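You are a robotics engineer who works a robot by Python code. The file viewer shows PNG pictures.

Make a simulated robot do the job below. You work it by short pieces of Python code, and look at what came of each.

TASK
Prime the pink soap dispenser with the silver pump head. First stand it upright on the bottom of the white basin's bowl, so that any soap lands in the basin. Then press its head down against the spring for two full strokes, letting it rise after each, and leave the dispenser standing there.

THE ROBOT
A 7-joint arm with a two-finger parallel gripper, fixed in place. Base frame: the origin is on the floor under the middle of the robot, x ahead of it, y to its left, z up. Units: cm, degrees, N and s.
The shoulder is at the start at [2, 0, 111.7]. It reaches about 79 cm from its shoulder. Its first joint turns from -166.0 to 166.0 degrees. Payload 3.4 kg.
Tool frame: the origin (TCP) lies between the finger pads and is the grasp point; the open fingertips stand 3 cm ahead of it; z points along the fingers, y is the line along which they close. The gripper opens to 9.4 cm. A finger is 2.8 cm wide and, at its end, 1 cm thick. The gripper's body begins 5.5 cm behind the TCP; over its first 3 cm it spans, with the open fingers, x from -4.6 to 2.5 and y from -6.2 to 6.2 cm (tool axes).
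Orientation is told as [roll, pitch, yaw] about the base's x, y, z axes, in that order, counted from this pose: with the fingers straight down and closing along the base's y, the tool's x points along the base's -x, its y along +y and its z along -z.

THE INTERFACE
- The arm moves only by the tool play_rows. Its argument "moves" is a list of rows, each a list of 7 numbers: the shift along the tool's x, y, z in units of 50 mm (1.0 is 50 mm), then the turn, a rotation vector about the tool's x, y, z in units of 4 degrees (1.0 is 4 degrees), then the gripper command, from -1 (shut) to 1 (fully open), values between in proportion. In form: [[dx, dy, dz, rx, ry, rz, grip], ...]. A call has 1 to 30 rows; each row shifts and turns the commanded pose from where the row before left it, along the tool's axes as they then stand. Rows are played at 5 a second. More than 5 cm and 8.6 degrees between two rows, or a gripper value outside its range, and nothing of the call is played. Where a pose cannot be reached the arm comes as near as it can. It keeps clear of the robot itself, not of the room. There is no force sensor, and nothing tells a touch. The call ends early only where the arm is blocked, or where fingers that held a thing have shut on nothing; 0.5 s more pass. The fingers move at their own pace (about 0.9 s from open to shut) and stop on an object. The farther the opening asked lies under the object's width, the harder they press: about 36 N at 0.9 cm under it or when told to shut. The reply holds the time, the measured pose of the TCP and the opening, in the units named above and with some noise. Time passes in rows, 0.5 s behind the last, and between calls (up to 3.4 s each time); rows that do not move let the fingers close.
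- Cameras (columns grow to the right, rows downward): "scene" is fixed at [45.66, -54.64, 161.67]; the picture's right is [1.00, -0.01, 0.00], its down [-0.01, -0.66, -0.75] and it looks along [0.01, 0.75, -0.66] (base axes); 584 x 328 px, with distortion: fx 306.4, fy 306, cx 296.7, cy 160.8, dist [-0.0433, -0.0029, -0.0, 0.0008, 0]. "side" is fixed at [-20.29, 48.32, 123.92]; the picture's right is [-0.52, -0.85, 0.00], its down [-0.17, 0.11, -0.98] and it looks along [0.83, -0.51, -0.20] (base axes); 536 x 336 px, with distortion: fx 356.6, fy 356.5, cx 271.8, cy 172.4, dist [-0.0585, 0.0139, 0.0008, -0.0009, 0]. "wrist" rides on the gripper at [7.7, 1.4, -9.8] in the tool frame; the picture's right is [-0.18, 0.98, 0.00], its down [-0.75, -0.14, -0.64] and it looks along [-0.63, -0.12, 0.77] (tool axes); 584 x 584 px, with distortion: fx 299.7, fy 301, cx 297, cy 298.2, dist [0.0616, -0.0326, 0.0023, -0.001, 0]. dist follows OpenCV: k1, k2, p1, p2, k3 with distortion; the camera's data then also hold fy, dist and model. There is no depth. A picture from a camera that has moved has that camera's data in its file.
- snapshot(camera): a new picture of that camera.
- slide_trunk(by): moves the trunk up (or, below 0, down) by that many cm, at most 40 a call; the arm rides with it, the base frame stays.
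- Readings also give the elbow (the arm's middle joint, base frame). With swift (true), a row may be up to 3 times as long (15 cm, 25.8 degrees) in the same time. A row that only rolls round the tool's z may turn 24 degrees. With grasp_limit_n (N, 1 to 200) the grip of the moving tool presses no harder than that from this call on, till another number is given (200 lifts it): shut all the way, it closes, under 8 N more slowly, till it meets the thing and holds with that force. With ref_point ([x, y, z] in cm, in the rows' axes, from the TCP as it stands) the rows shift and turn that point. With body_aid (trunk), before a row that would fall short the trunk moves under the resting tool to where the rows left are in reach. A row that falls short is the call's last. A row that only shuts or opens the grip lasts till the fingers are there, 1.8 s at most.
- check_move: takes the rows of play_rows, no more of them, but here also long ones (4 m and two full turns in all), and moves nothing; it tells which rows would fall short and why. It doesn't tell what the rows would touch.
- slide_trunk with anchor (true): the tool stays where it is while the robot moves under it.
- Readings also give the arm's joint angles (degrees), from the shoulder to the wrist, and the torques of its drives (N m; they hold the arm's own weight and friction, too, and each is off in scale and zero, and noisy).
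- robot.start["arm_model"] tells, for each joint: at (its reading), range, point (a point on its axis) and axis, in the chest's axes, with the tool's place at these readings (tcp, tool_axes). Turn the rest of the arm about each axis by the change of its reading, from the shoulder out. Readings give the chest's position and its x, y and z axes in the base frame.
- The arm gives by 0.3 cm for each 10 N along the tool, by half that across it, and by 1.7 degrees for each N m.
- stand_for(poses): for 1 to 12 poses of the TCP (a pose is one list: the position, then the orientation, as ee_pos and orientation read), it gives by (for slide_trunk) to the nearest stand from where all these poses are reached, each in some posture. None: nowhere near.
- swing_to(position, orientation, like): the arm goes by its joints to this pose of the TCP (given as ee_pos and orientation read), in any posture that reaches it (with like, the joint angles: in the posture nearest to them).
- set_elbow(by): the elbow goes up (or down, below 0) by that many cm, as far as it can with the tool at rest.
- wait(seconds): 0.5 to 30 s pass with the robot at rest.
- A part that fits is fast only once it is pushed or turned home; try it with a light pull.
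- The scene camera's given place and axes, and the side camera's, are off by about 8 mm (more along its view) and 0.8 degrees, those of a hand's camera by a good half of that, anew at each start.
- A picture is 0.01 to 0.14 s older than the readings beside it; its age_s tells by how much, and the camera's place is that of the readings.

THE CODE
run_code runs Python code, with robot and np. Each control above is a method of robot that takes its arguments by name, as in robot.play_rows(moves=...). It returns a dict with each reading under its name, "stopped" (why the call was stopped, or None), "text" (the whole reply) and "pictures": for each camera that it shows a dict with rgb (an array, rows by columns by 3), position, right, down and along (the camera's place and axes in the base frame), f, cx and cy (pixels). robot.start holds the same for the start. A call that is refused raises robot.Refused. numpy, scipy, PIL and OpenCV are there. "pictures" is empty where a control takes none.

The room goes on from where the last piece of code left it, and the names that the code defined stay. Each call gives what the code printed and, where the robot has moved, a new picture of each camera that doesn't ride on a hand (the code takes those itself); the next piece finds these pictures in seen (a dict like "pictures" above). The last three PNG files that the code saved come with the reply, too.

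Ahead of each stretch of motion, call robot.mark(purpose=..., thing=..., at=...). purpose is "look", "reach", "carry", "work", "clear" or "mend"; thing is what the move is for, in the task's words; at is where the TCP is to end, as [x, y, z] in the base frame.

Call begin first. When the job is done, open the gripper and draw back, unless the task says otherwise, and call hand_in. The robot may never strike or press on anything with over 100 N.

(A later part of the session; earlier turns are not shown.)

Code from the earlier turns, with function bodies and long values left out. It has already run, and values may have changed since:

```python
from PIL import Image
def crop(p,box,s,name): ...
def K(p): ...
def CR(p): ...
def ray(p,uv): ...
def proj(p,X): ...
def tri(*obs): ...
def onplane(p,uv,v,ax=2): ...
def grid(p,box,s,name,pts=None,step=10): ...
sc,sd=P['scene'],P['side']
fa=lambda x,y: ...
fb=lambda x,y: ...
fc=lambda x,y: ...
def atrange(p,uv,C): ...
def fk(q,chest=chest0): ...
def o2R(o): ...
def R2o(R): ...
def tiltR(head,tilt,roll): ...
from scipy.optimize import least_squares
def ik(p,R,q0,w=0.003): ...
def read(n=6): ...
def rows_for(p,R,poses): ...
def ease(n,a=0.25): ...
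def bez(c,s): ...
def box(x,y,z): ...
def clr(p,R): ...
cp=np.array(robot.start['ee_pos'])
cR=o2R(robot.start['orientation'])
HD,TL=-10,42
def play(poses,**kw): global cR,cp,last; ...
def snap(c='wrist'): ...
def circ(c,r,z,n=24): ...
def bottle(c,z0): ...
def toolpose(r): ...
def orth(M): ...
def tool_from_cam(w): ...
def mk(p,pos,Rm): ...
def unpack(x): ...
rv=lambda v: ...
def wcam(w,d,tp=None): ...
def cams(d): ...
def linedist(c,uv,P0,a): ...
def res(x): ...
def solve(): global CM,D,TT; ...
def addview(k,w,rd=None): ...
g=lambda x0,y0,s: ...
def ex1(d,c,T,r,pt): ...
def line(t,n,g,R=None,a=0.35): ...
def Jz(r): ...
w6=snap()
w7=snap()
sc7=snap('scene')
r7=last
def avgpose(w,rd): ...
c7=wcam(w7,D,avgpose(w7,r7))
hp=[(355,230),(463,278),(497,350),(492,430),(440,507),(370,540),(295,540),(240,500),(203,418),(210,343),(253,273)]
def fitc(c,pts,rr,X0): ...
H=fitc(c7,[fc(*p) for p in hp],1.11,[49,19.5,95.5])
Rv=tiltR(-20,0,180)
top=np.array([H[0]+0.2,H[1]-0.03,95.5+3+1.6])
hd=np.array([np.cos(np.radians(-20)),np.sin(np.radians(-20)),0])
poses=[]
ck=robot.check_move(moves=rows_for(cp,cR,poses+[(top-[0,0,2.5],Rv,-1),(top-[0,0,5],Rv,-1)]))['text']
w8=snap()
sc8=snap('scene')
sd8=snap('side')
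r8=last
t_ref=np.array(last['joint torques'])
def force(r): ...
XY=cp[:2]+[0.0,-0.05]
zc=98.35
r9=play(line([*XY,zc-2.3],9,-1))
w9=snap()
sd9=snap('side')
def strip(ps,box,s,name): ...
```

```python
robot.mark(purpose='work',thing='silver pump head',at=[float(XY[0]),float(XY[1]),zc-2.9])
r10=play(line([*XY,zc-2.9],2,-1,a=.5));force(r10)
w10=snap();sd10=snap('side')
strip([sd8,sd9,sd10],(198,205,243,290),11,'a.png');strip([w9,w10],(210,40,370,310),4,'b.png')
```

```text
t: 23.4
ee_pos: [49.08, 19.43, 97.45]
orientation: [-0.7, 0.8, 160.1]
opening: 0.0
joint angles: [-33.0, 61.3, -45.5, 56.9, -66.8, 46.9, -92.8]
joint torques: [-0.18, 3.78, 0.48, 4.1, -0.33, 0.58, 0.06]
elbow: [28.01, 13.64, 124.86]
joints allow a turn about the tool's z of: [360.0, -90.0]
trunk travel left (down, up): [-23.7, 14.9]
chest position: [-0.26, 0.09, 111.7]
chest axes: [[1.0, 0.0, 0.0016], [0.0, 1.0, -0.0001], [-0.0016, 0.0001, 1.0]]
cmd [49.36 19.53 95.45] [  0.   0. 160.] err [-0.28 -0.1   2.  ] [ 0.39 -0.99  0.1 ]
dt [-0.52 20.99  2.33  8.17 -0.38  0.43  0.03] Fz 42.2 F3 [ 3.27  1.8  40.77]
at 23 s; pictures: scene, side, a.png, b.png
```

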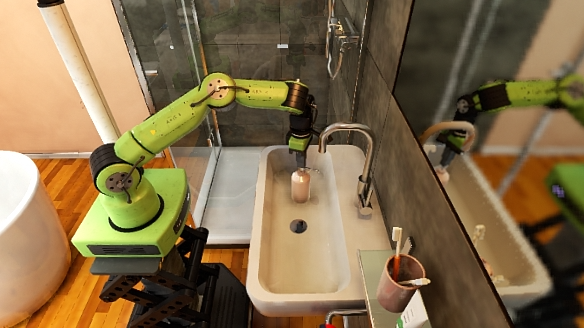

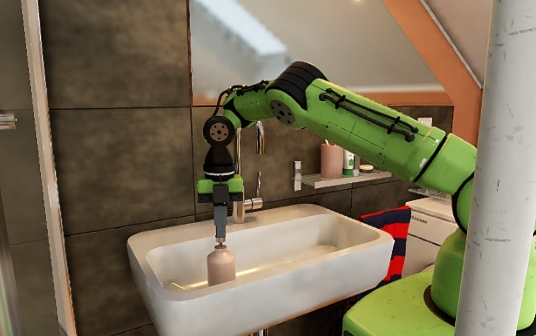

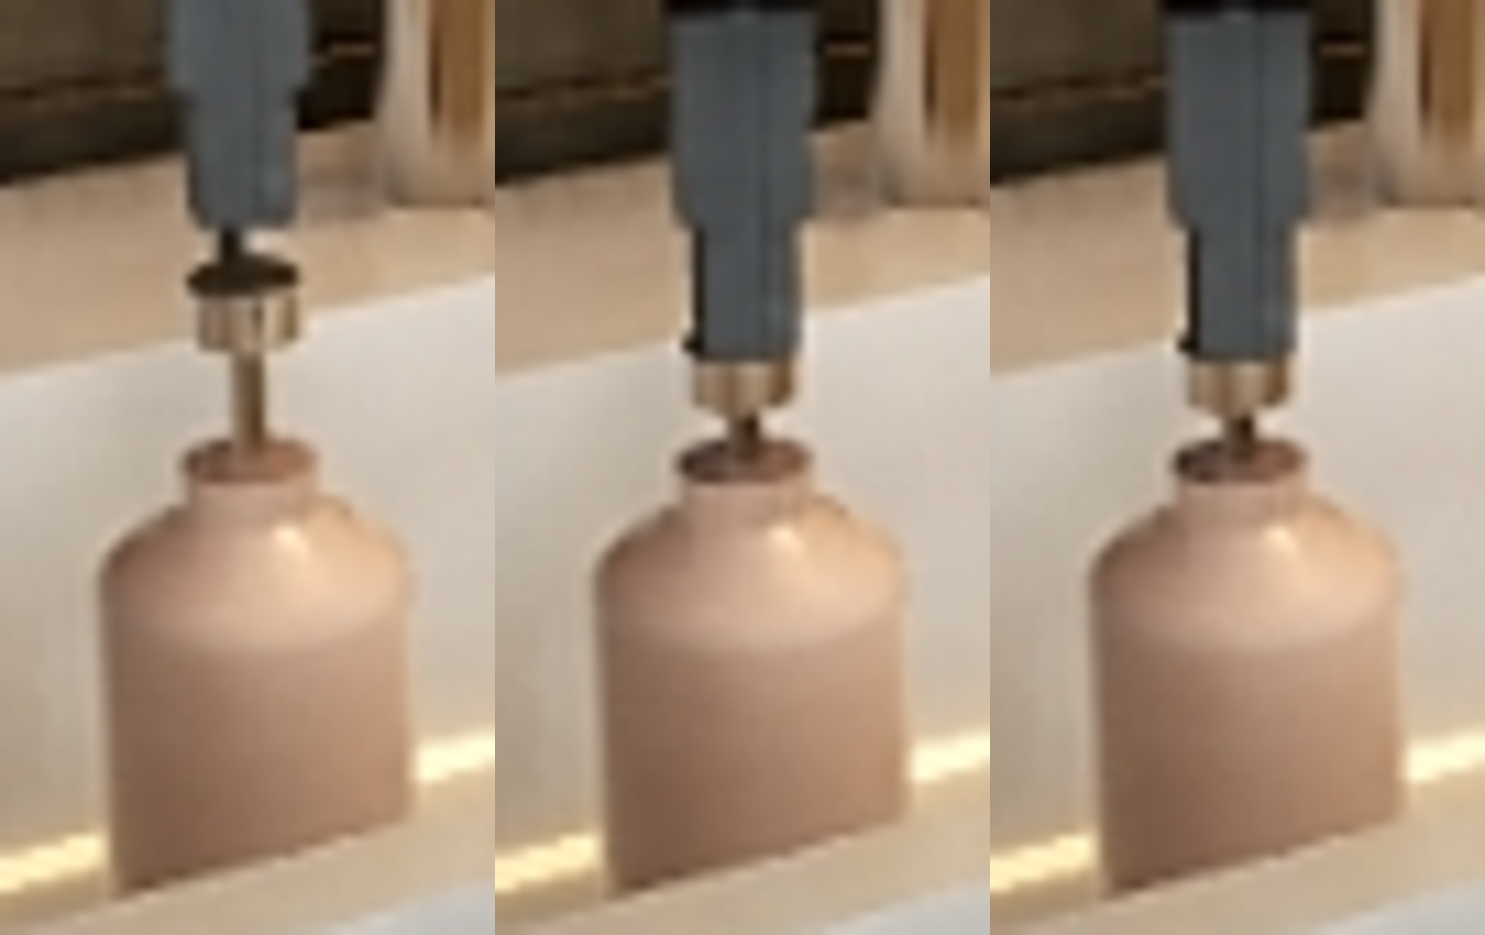

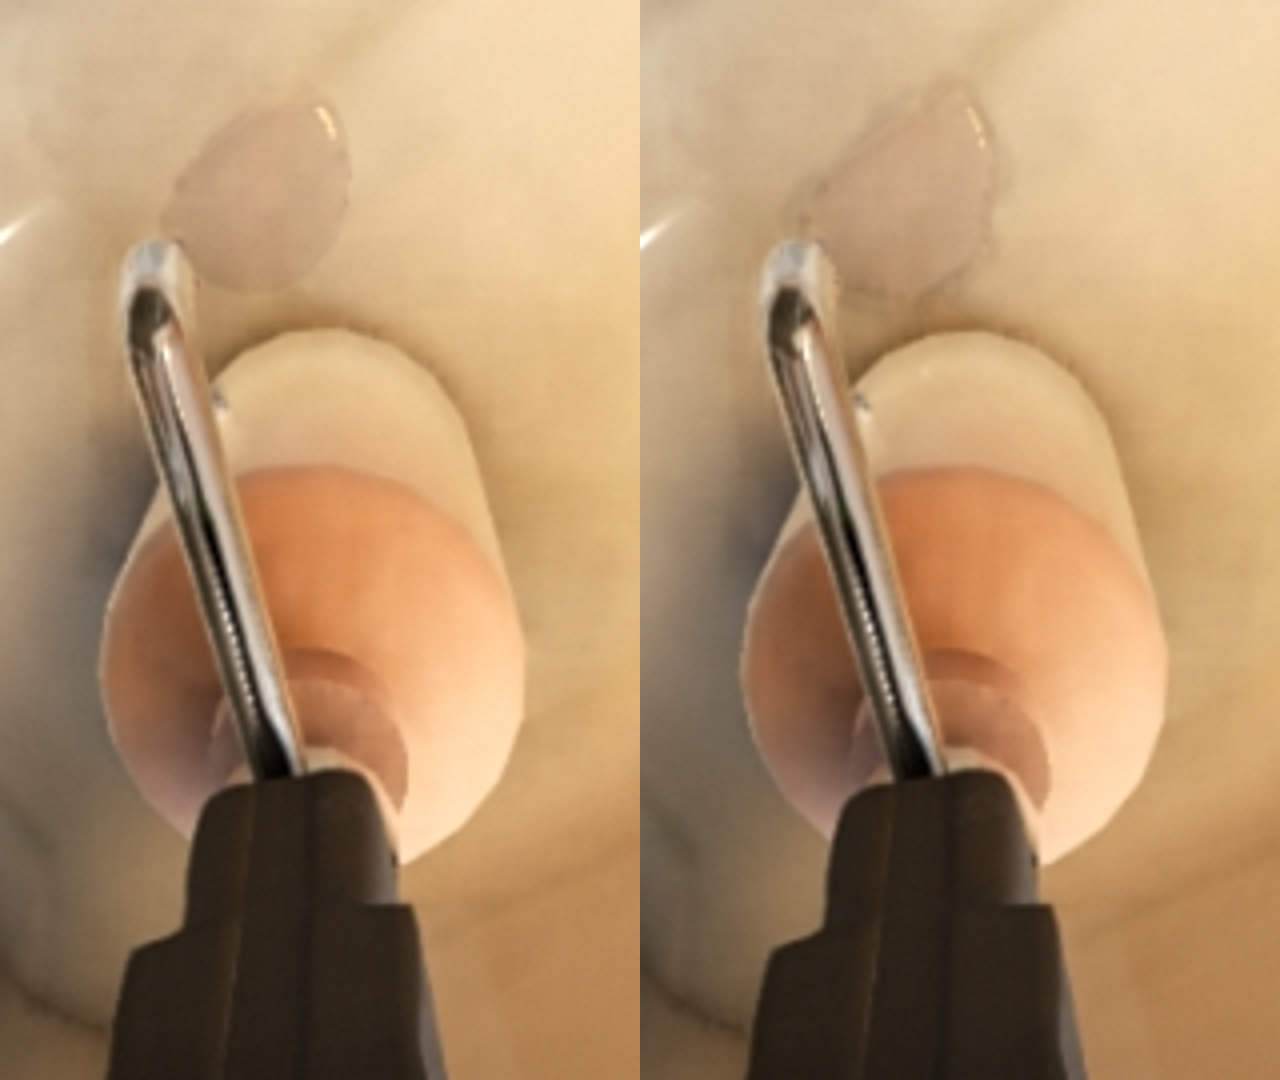

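```python
robot.mark(purpose='work',thing='silver pump head',at=[float(XY[0]),float(XY[1]),zc+1.0])
r11=play(line([*XY,zc+1.0],7,-1));force(r11)
w11=snap();sd11=snap('side')
strip([sd8,sd10,sd11],(198,205,243,290),11,'a.png');strip([w8,w11],(210,40,370,310),4,'b.png')
```

```text
t: 25.1
ee_pos: [49.2, 19.48, 99.74]
orientation: [-0.1, 0.3, 159.9]
opening: 0.0
joint angles: [-30.4, 59.0, -40.5, 53.8, -67.7, 53.1, -90.2]
joint torques: [0.23, -17.16, -1.95, -4.29, 0.06, 0.06, 0.12]
elbow: [27.89, 12.71, 126.19]
joints allow a turn about the tool's z of: [360.0, -90.0]
trunk travel left (down, up): [-23.7, 14.9]
chest position: [0.18, 0.14, 111.62]
chest axes: [[1.0, 0.0, -0.0019], [0.0, 1.0, -0.0013], [0.0019, 0.0013, 1.0]]
cmd [49.36 19.53 99.35] [  0.   0. 160.] err [-0.16 -0.05  0.39] [-0.01 -0.32 -0.1 ]
dt [-0.11  0.05 -0.1  -0.22  0.01 -0.09  0.09] Fz -0.1 F3 [-0.65 -0.35  0.18]
at 25 s; pictures: scene, side, a.png, b.png
```

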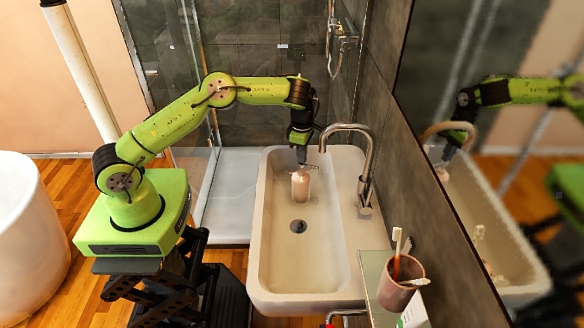

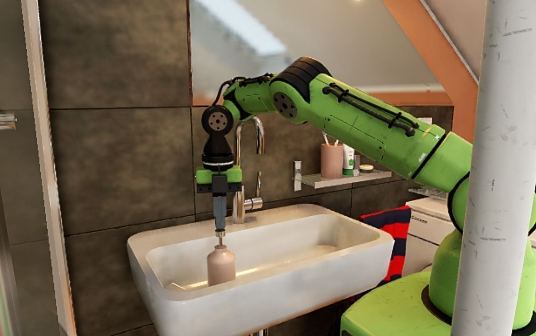

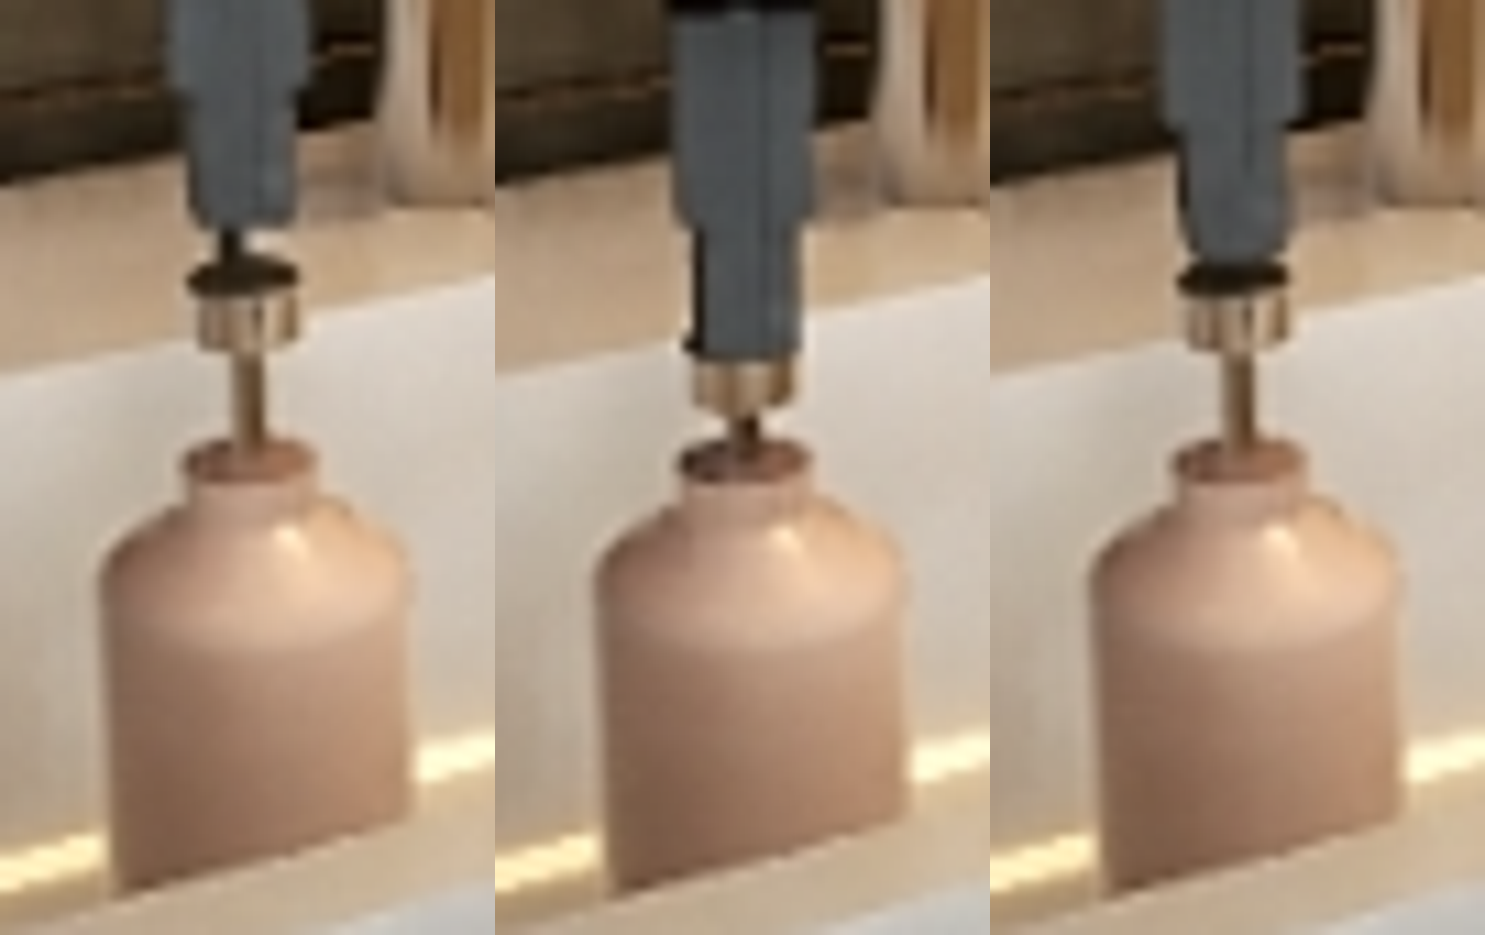

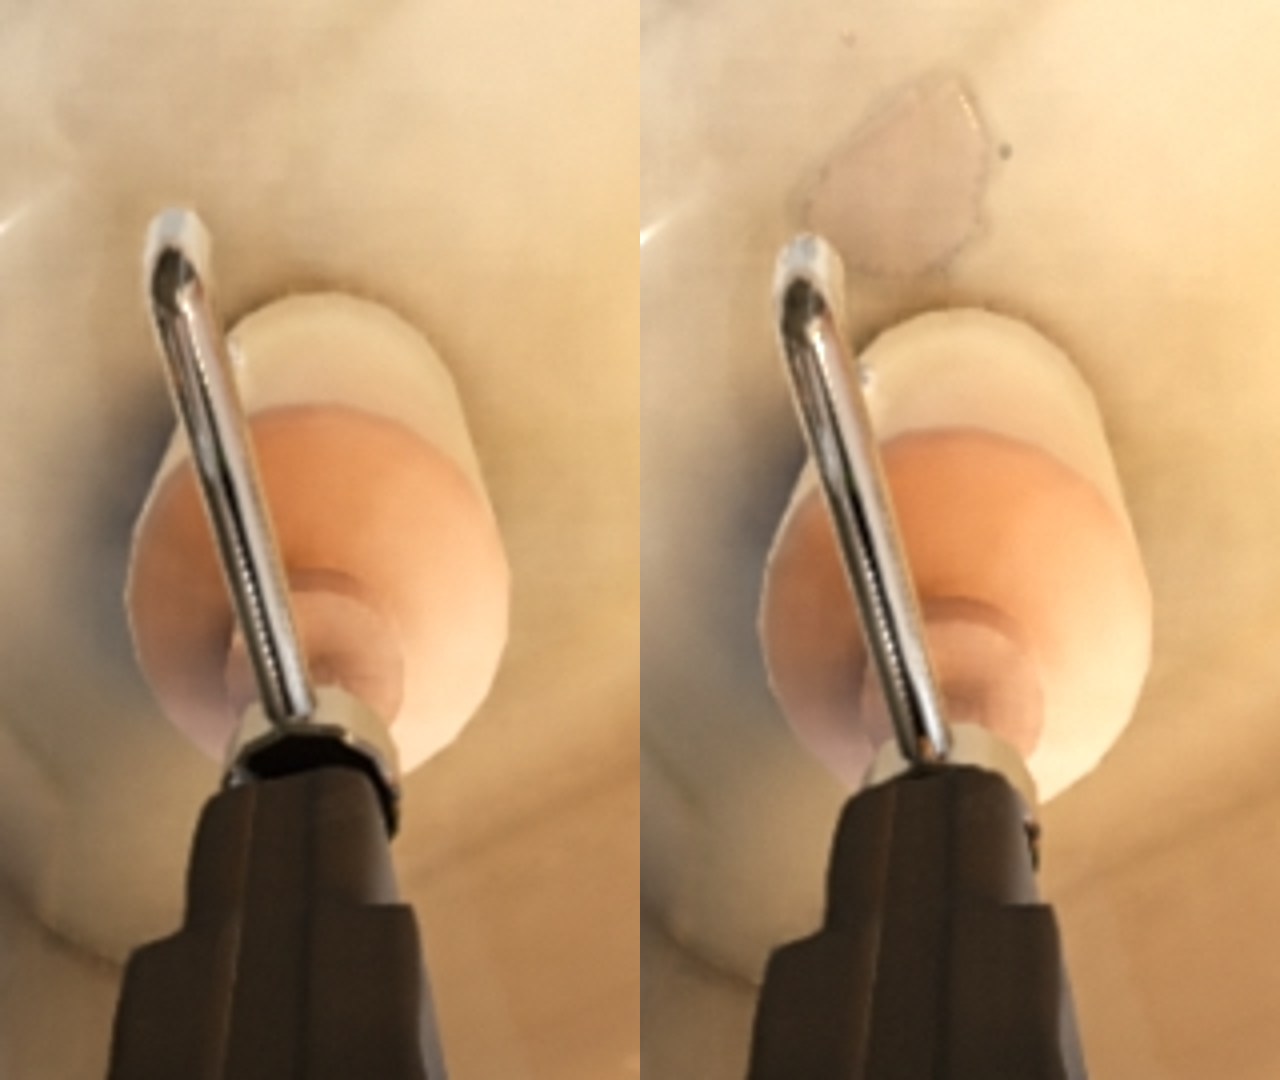

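```python
robot.mark(purpose='work',thing='silver pump head',at=[float(XY[0]),float(XY[1]),97.45])
r12=play(line([*XY,zc-2.5],8,-1));force(r12)
w12=snap();sd12=snap('side')
strip([sd11,sd10,sd12],(198,205,243,290),11,'a.png');strip([w10,w12],(210,40,370,310),4,'b.png')
```

```text
t: 27.0
ee_pos: [49.13, 19.33, 97.5]
orientation: [-0.7, 0.6, 160.1]
opening: 0.0
joint angles: [-32.4, 61.2, -44.6, 56.6, -66.8, 47.6, -92.7]
joint torques: [0.3, -2.24, -0.26, 2.18, -0.29, 0.6, 0.09]
elbow: [28.18, 13.8, 125.06]
joints allow a turn about the tool's z of: [360.0, -90.0]
trunk travel left (down, up): [-23.7, 14.9]
chest position: [-0.07, 0.08, 111.64]
chest axes: [[1.0, 0.0, 0.0008], [0.0, 1.0, -0.0005], [-0.0008, 0.0005, 1.0]]
cmd [49.36 19.53 95.85] [  0.   0. 160.] err [-0.23 -0.2   1.65] [ 0.45 -0.8   0.1 ]
dt [-0.04 14.97  1.59  6.25 -0.34  0.45  0.06] Fz 30.4 F3 [ 3.46  2.15 28.82]
at 27 s; pictures: scene, side, a.png, b.png
```

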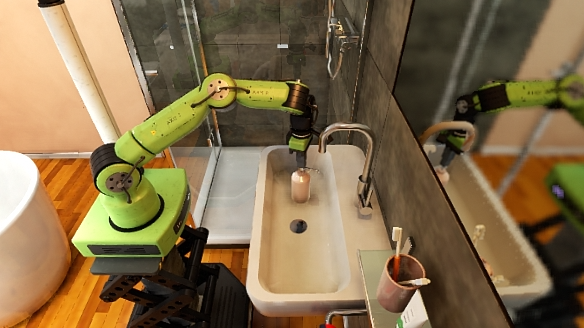

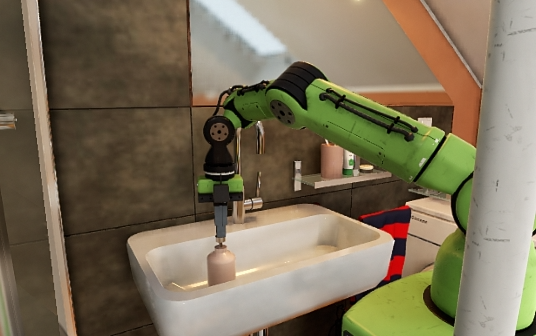

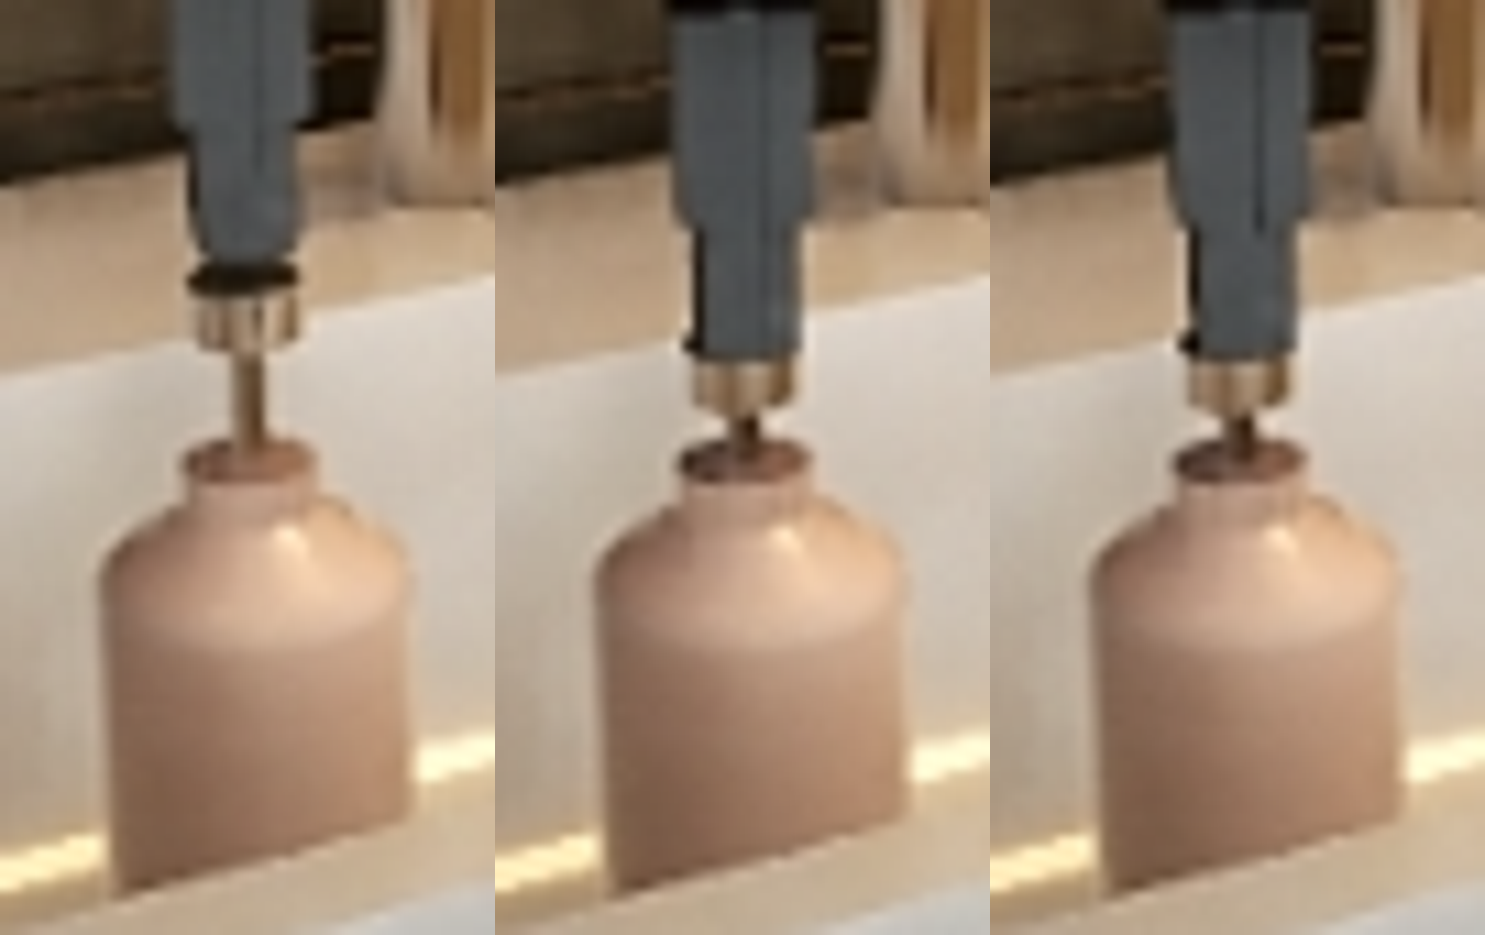

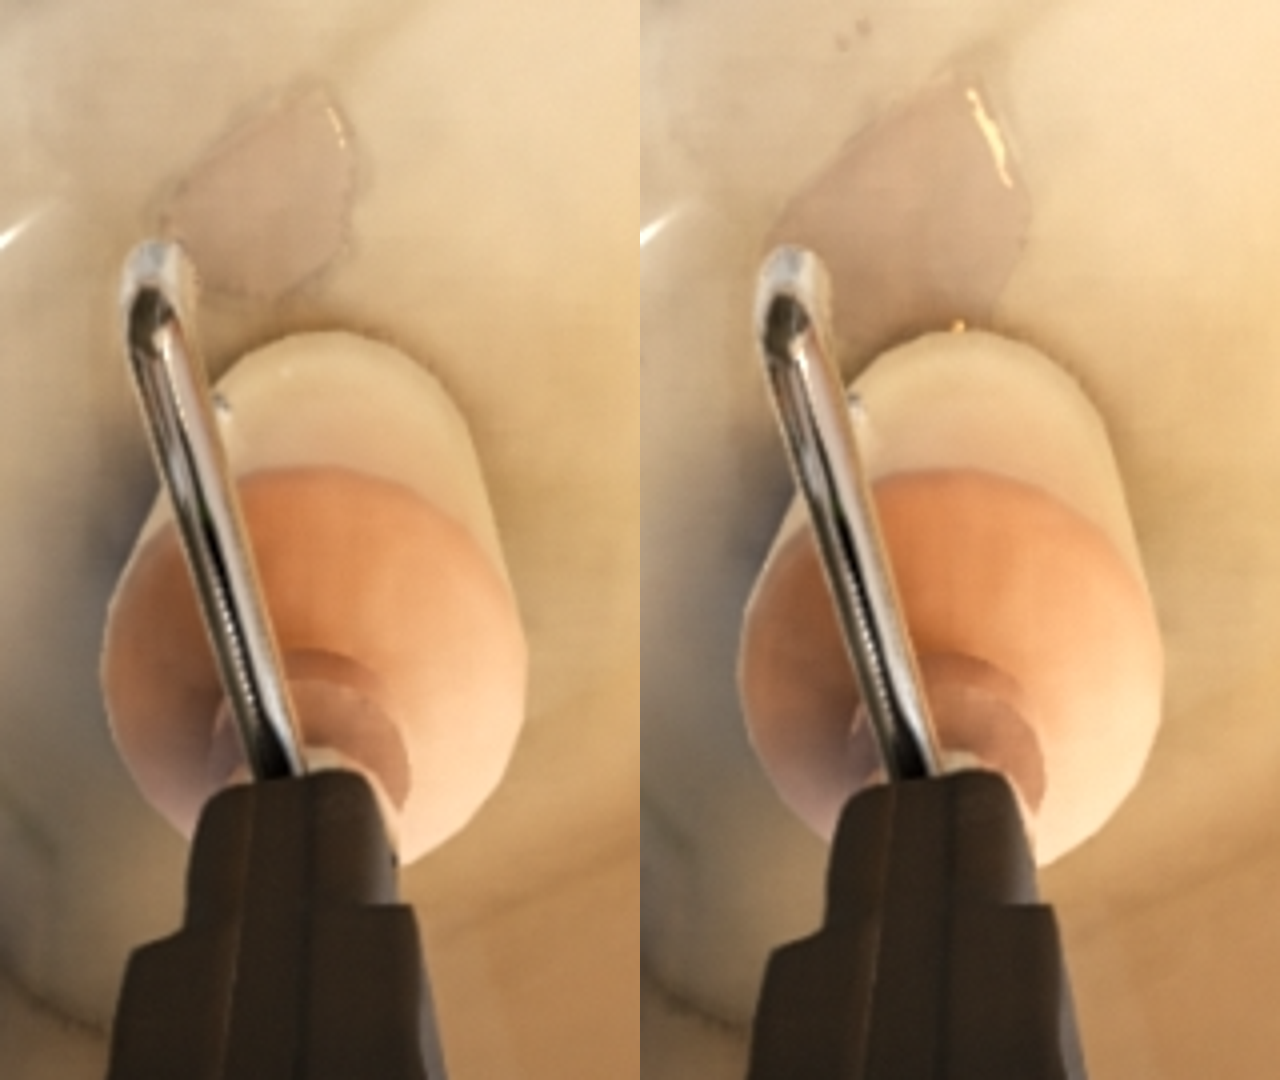

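```python
poses=[(cp+[0,0,dz],cR,-1) for dz in (0.25,0.8,1.5,2.2,3.0,3.9,5.0)]
poses+=[(cp+np.array(d),cR,1) for d in ((-0.2,0,6.5),(-0.8,0.1,8.2),(-1.7,0.3,10),(-2.9,0.5,11.7),(-4.1,0.7,13.1),(-5.2,0.9,14.2),(-5.8,1,14.8),(-6,1,15))]
print([round(clr(p,R),1) for p,R,_ in poses])
ck=robot.check_move(moves=rows_for(cp,cR,poses))['text'];print(ck)
assert 'every row' in ck
robot.mark(purpose='clear',thing='pink soap dispenser',at=[float(x) for x in poses[-1][0]])
play(poses)
w13=snap();sd13=snap('side');sc13=snap('scene')
strip([sd8,sd13],(198,205,243,290),11,'a.png');grid(w13,(0,0,584,584),2,'b.png',step=50);strip([sc,sc13],(240,100,440,328),4,'c.png')
```

```text
[np.float64(6.2), np.float64(6.2), np.float64(6.2), np.float64(6.2), np.float64(6.2), np.float64(6.1), np.float64(6.1), np.float64(6.2), np.float64(6.2), np.float64(6.1), np.float64(6.2), np.float64(6.3), np.float64(6.5), np.float64(6.7), np.float64(6.8)]
every row is in reach
t: 31.1
ee_pos: [43.15, 20.46, 110.8]
orientation: [-0.1, 0.2, 160.1]
opening: 9.35
joint angles: [-34.8, 41.6, -36.0, 63.1, -69.9, 65.4, -85.8]
joint torques: [0.19, -15.22, -1.24, -4.3, -0.01, 0.17, 0.14]
elbow: [22.07, 11.84, 133.69]
joints allow a turn about the tool's z of: [360.0, -100.0]
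trunk travel left (down, up): [-23.7, 14.9]
chest position: [0.31, 0.18, 111.69]
chest axes: [[1.0, 0.0, -0.0015], [0.0, 1.0, -0.0014], [0.0015, 0.0014, 1.0]]
cmd [ 43.36  20.53 110.85] [  0.   0. 160.] err [-0.21 -0.07 -0.05] [ 0.03 -0.22  0.1 ]
at 31 s; pictures: scene, side, a.png, b.png, c.png
```

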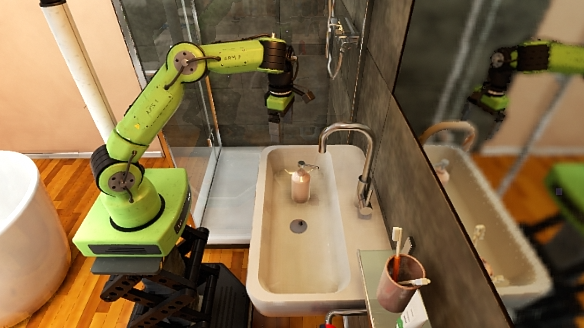

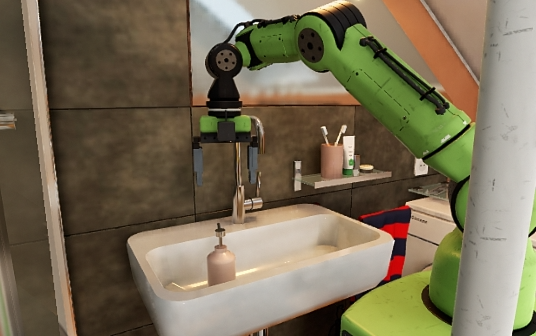

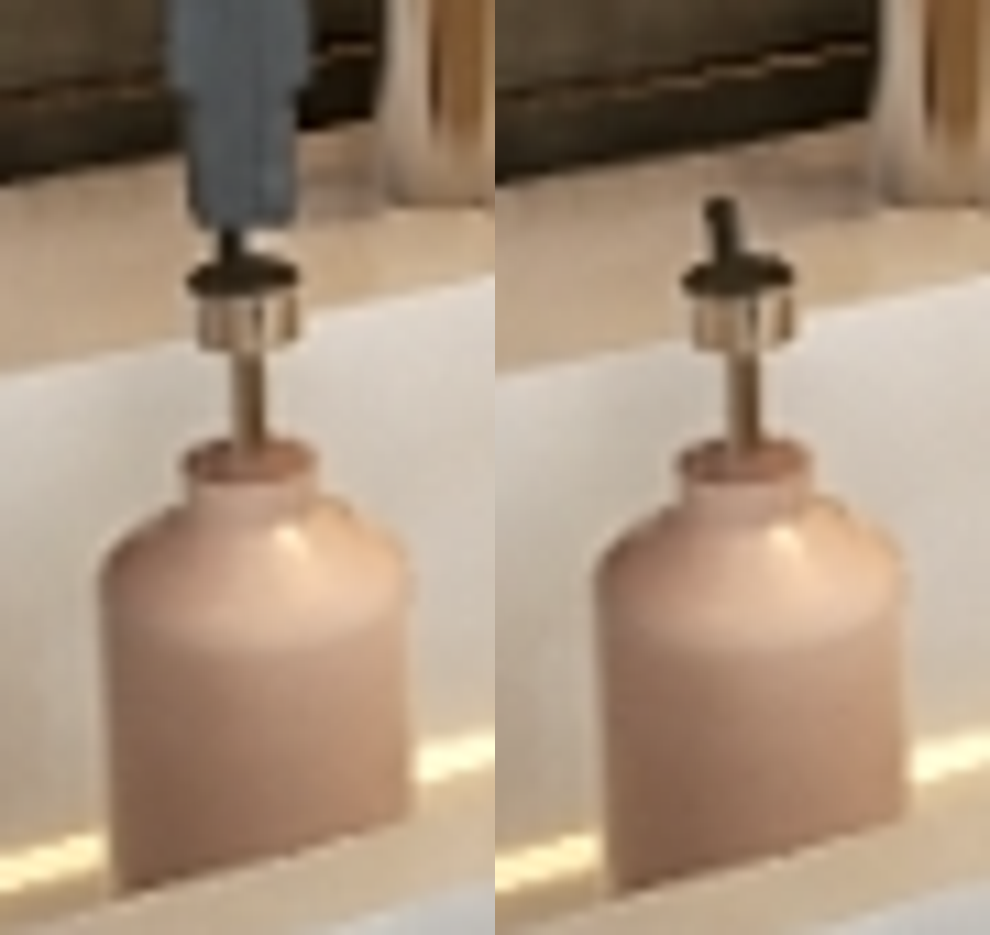

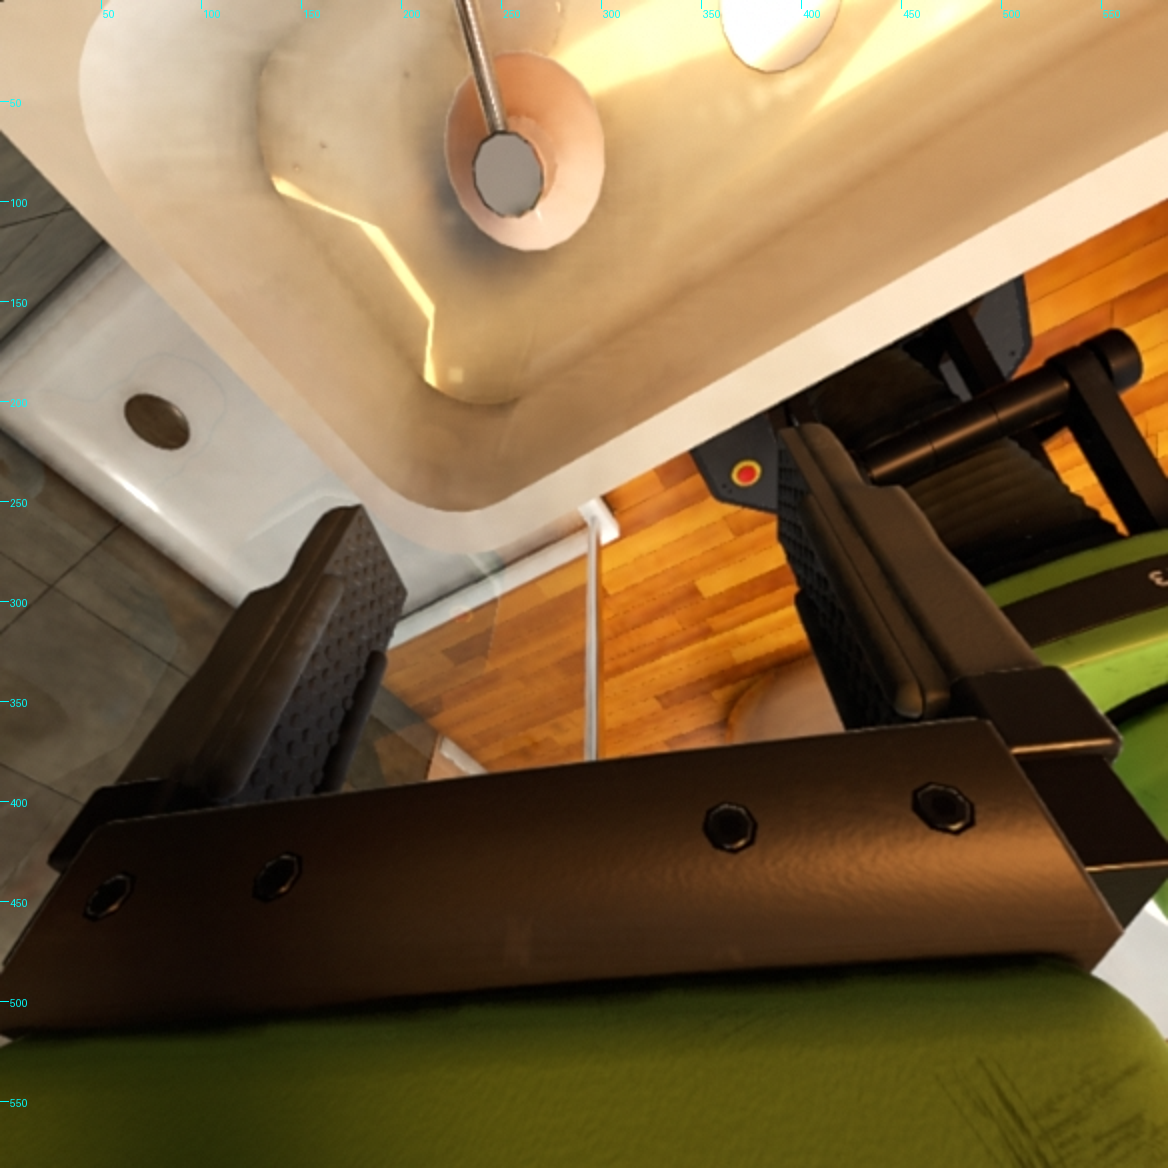

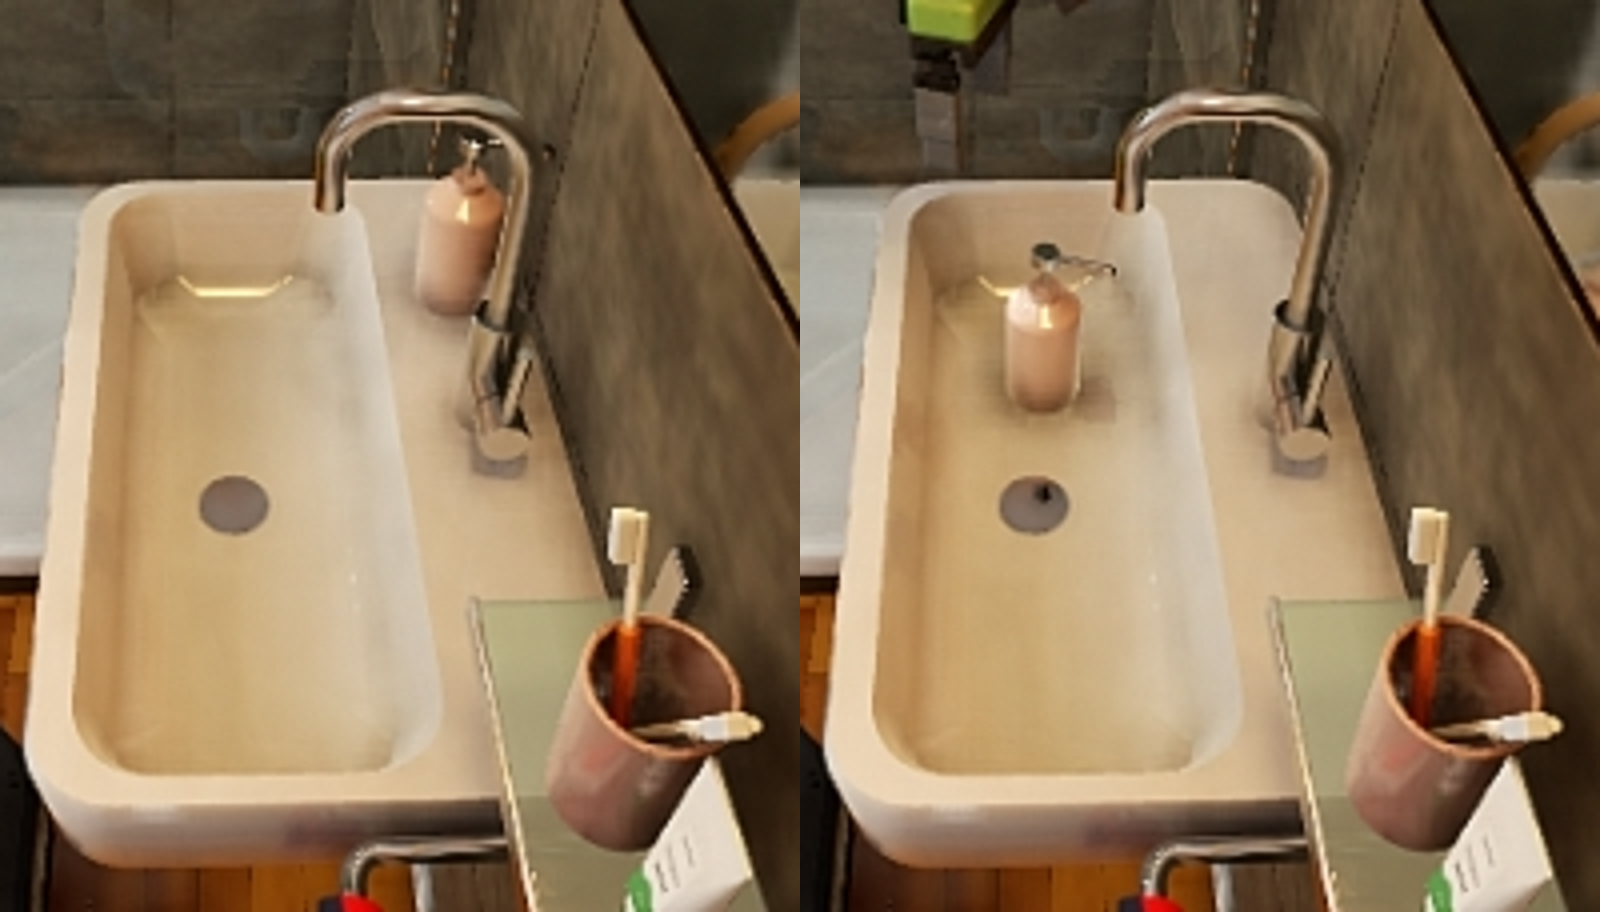

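Request:
hand_in()

```text
Handed in.
```

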